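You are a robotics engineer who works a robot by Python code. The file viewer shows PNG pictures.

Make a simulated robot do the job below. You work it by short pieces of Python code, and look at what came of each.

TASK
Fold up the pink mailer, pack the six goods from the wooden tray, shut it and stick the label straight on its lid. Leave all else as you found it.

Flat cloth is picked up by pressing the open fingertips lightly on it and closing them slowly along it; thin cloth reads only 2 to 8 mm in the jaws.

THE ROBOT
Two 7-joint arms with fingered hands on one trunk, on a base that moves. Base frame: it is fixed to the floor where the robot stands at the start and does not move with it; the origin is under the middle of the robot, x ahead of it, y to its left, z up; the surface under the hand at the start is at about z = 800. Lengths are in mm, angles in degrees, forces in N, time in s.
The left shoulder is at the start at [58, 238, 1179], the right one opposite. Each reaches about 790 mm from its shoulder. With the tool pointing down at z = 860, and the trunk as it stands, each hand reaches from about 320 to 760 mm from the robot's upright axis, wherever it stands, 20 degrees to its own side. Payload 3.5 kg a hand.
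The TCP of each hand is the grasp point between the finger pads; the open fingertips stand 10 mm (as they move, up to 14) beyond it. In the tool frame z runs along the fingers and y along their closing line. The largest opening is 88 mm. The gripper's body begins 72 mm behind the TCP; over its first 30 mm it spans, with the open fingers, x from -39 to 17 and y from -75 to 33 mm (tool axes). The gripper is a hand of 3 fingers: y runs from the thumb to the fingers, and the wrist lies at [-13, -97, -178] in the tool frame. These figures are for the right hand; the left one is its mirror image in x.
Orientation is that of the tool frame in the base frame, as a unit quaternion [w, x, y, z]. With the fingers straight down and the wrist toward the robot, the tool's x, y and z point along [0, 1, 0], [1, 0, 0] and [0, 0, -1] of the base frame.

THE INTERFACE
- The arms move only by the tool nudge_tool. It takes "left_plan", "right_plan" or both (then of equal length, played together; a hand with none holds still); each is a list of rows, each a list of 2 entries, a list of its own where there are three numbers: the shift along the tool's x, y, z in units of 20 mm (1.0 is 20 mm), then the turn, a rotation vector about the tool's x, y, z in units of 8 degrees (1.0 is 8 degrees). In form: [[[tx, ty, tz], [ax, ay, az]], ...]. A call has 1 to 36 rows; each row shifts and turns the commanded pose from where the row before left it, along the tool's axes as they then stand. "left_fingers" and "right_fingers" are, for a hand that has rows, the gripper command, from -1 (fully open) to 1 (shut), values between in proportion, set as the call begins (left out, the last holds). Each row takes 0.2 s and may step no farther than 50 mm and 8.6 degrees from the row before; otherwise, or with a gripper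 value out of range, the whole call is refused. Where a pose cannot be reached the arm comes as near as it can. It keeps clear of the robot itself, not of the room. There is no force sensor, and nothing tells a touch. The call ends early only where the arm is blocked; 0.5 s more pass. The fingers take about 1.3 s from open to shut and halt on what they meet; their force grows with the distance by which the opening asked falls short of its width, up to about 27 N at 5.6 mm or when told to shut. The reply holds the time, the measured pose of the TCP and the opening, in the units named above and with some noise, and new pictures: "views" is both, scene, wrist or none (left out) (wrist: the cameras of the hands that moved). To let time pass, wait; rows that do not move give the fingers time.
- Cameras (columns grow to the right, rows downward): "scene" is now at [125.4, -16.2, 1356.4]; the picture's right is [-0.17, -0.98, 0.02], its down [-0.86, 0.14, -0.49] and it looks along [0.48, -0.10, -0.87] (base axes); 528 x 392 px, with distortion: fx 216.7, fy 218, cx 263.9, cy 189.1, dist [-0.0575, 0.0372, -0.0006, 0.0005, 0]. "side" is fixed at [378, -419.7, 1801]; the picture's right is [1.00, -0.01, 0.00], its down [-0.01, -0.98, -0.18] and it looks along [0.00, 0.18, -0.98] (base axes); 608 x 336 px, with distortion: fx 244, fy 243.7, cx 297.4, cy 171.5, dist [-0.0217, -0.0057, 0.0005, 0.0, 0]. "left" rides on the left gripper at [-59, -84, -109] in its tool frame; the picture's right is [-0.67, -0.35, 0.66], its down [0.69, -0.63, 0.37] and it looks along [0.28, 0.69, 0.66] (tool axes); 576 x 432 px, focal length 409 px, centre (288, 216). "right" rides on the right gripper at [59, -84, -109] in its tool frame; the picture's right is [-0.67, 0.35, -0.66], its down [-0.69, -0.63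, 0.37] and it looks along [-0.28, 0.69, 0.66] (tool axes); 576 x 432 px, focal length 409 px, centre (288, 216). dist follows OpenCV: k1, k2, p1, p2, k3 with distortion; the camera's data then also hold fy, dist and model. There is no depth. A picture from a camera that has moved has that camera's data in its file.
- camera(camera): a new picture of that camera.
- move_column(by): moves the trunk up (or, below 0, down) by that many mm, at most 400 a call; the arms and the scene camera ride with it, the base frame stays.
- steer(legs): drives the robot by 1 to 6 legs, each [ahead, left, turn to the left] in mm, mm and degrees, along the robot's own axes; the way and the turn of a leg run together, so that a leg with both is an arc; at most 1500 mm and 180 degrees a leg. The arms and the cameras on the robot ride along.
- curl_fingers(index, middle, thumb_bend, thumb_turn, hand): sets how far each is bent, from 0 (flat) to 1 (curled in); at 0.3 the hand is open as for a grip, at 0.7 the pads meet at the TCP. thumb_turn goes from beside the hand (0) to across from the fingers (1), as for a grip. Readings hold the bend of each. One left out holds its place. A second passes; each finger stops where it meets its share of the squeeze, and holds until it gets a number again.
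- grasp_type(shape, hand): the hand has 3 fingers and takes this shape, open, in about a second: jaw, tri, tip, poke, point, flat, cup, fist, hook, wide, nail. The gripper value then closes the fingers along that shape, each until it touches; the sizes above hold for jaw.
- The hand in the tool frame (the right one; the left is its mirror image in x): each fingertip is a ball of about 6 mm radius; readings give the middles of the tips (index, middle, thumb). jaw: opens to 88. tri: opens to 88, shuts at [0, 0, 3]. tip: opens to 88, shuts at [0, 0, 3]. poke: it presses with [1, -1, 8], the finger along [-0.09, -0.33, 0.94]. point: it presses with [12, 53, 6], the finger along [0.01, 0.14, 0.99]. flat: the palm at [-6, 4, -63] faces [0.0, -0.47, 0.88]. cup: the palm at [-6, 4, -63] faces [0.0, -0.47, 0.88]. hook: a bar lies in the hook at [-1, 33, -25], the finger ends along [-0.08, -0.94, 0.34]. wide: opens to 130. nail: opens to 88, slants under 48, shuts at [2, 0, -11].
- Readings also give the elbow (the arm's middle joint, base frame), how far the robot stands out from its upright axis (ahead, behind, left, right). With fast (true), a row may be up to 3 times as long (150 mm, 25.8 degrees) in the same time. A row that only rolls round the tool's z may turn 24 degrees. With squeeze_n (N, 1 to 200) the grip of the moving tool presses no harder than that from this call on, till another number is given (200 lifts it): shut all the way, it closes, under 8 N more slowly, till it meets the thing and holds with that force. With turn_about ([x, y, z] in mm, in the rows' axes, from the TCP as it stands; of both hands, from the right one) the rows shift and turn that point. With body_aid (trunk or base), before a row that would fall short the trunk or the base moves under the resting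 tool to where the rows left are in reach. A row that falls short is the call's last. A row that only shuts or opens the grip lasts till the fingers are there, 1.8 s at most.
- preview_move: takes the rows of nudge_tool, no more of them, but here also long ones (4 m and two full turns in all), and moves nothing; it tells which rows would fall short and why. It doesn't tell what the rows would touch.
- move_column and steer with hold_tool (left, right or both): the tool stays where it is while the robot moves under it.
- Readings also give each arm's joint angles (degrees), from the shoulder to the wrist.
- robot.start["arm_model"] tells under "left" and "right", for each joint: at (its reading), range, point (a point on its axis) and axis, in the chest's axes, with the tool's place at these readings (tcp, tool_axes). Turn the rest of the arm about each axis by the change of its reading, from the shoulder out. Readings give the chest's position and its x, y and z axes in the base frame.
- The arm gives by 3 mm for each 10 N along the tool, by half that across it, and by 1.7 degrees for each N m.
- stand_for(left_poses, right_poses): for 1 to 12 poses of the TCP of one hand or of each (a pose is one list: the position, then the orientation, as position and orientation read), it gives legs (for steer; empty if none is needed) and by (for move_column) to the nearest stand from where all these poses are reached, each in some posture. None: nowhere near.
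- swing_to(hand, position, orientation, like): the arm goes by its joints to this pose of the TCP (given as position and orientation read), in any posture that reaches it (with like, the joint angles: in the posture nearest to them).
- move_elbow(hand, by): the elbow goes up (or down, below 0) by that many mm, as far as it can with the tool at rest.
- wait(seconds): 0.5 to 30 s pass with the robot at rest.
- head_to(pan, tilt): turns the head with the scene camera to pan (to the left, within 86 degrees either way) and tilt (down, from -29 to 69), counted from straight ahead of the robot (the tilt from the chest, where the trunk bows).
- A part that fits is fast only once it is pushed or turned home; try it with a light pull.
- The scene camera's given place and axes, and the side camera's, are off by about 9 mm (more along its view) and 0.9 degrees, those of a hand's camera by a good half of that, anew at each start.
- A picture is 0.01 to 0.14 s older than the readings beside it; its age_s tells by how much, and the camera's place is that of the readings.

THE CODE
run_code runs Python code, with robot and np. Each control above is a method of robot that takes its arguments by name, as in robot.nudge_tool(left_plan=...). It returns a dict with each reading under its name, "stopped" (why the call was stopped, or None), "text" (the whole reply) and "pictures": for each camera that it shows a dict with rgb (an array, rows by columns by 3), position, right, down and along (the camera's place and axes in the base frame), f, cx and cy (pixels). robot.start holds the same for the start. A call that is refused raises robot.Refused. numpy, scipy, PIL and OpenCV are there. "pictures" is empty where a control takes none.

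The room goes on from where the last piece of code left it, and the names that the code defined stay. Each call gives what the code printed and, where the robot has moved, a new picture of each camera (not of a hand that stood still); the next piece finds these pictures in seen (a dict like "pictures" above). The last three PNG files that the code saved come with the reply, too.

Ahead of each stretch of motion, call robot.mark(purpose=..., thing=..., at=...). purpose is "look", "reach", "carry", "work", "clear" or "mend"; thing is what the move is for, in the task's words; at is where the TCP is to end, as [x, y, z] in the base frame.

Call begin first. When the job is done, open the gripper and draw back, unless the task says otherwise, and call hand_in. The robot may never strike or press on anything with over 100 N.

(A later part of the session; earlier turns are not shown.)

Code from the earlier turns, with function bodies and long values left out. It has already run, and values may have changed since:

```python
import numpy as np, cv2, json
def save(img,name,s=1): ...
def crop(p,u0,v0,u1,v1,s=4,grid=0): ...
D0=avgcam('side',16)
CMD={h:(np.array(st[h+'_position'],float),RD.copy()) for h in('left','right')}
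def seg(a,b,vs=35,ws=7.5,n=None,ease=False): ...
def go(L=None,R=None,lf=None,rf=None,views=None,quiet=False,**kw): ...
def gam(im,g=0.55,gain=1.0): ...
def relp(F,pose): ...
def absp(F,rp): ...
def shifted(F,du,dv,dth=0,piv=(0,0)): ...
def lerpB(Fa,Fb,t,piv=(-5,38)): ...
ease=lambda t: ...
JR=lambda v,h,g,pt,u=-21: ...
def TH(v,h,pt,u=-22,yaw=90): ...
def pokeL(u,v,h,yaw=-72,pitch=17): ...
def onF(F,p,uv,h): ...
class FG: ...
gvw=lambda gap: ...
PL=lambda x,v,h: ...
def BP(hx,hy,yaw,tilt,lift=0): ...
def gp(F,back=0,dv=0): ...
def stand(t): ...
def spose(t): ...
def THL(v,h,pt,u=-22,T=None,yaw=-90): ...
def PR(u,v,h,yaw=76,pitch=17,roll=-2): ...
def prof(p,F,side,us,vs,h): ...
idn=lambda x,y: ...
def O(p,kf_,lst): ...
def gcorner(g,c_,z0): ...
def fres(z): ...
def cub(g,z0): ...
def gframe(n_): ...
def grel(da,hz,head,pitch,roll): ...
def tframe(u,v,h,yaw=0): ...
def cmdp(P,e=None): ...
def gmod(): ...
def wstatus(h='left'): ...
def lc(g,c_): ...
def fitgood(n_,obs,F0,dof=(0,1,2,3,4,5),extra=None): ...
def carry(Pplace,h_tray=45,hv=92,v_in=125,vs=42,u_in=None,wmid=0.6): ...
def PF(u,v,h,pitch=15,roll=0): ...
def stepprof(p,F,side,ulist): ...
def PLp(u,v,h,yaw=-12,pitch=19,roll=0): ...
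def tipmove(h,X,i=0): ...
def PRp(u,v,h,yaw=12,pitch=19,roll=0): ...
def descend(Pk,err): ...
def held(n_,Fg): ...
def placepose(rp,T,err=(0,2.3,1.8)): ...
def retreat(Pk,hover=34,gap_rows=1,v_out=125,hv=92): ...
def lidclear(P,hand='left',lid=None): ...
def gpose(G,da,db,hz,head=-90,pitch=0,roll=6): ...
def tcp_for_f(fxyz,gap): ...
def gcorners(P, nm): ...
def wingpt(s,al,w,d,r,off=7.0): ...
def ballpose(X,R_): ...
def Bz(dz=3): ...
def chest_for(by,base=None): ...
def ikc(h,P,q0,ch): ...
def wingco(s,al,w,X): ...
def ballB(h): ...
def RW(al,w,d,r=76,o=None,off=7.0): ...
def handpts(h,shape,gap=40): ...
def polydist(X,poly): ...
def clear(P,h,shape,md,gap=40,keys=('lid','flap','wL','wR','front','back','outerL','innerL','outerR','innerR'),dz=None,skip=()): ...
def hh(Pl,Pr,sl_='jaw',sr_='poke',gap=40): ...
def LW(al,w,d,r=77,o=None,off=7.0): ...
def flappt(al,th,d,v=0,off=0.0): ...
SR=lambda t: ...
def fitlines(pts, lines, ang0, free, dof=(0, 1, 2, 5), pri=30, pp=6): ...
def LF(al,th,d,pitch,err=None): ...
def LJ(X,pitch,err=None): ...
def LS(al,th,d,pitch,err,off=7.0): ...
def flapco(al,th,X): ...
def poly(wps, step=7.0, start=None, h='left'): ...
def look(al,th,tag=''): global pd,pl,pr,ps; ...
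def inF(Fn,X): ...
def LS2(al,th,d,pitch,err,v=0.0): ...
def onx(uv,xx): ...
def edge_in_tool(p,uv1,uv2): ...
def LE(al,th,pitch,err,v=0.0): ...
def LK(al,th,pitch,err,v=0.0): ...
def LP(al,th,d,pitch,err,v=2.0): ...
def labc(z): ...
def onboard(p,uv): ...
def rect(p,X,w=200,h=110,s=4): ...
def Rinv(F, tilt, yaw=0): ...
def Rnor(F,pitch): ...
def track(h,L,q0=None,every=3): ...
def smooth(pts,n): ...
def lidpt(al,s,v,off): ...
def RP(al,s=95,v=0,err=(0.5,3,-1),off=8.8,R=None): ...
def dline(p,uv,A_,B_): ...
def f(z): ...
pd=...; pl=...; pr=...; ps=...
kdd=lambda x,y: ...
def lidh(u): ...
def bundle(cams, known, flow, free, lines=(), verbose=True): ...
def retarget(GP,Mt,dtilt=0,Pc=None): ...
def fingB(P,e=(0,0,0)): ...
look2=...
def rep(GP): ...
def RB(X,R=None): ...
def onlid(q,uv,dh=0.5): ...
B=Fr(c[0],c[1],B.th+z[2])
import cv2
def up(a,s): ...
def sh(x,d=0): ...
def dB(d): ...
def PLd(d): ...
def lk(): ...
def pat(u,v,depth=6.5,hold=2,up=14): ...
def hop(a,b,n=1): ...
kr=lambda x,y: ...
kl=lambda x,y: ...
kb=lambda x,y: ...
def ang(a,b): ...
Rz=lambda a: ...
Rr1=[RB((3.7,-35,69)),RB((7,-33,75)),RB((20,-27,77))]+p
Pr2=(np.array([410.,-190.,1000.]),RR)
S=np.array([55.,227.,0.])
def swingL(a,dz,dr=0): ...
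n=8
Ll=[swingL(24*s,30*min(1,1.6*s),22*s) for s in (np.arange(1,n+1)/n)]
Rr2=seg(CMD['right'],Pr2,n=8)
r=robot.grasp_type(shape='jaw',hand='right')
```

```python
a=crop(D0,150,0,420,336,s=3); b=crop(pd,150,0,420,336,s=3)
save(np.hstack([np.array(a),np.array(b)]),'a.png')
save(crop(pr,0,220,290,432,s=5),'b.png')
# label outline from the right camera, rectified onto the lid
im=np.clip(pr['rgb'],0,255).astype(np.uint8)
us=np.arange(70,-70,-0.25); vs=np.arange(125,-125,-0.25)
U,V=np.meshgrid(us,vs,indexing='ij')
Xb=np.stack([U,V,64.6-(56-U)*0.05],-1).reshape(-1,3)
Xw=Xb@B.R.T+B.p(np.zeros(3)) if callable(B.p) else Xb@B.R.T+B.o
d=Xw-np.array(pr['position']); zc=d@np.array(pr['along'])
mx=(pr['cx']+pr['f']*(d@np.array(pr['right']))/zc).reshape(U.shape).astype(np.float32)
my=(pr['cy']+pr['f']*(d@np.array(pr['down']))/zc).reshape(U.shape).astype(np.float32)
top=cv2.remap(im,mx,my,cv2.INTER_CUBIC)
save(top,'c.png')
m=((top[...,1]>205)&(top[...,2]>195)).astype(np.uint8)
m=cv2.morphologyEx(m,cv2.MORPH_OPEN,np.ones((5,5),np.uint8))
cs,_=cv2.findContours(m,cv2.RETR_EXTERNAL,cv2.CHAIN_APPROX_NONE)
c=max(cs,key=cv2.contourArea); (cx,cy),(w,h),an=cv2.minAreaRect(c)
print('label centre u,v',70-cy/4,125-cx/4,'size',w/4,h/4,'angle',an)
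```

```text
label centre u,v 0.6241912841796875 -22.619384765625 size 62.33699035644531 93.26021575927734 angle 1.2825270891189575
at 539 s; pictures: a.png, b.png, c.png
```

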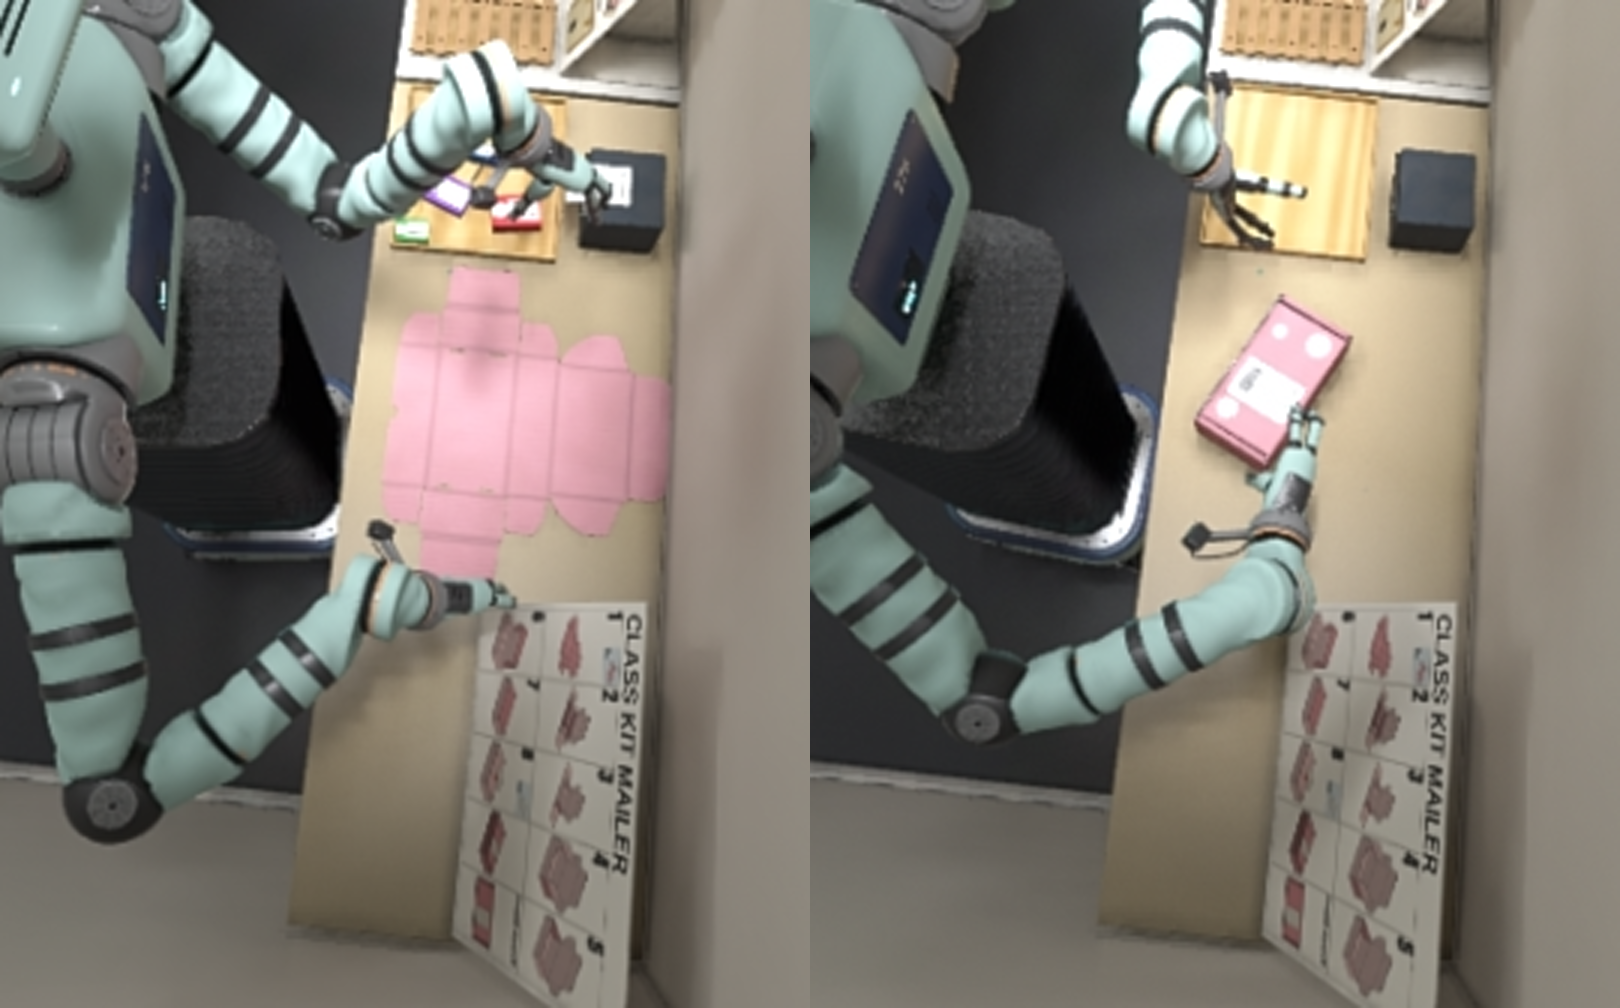

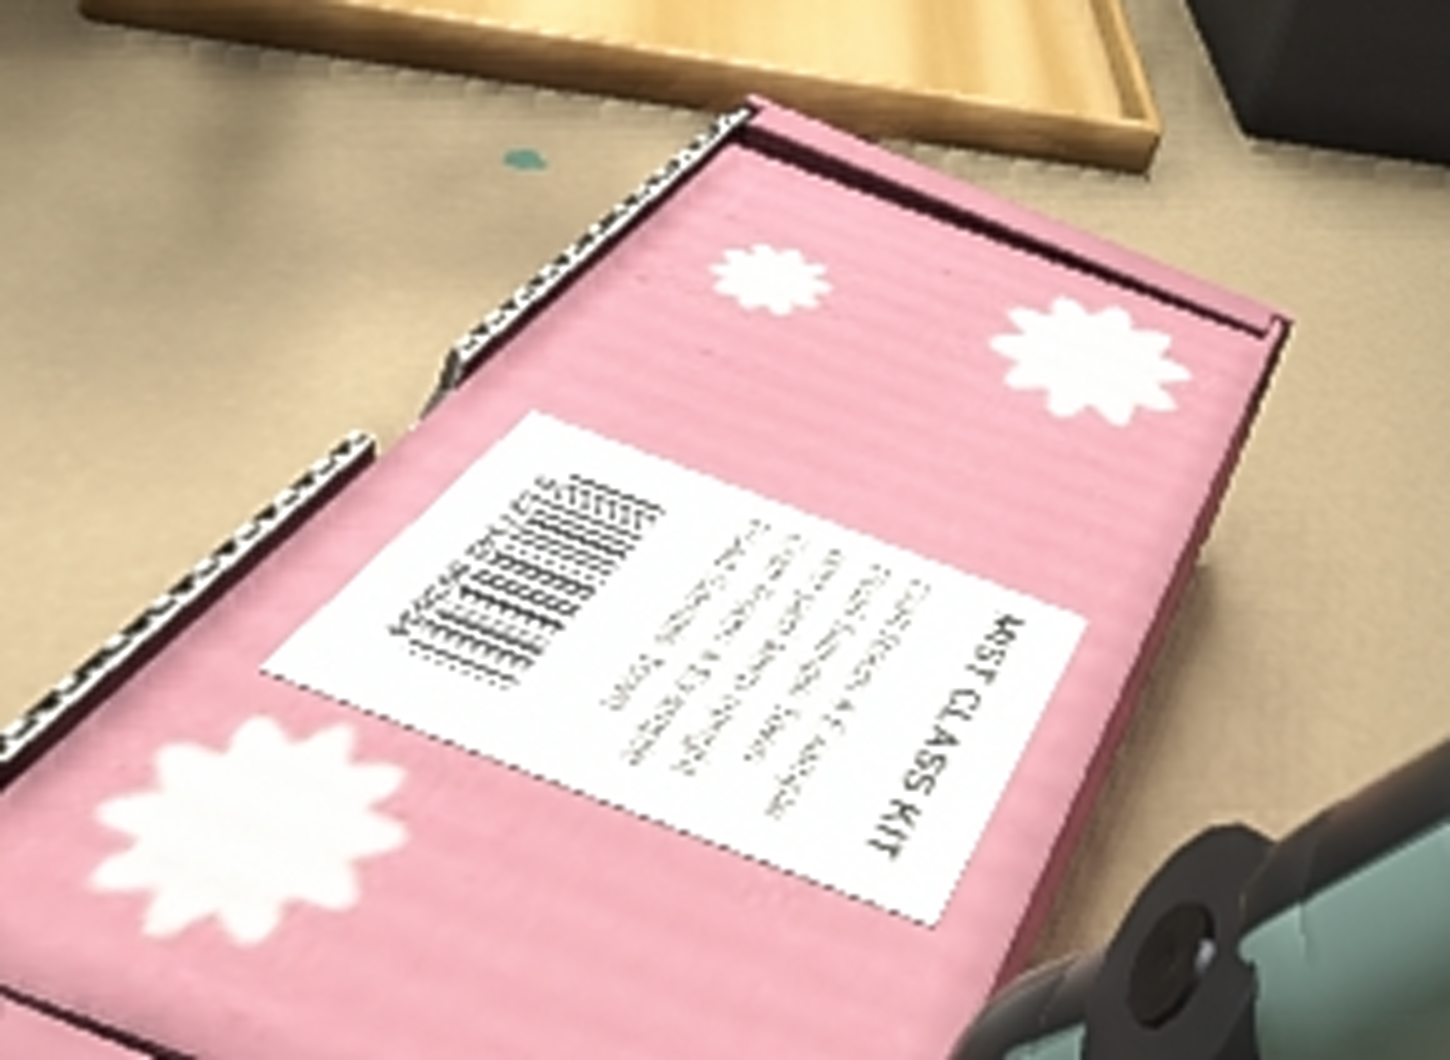

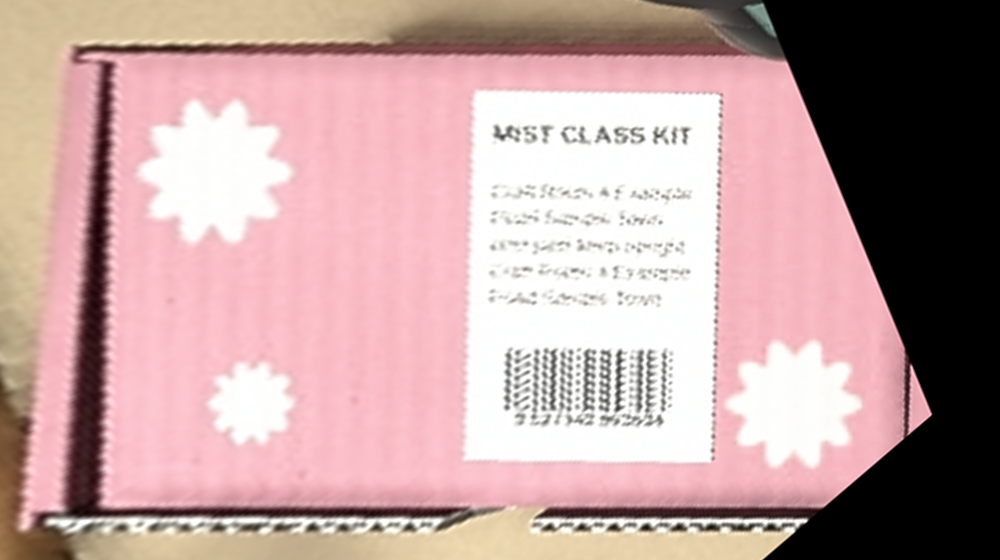

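Request:
hand_in()

```text
Handed in.
```

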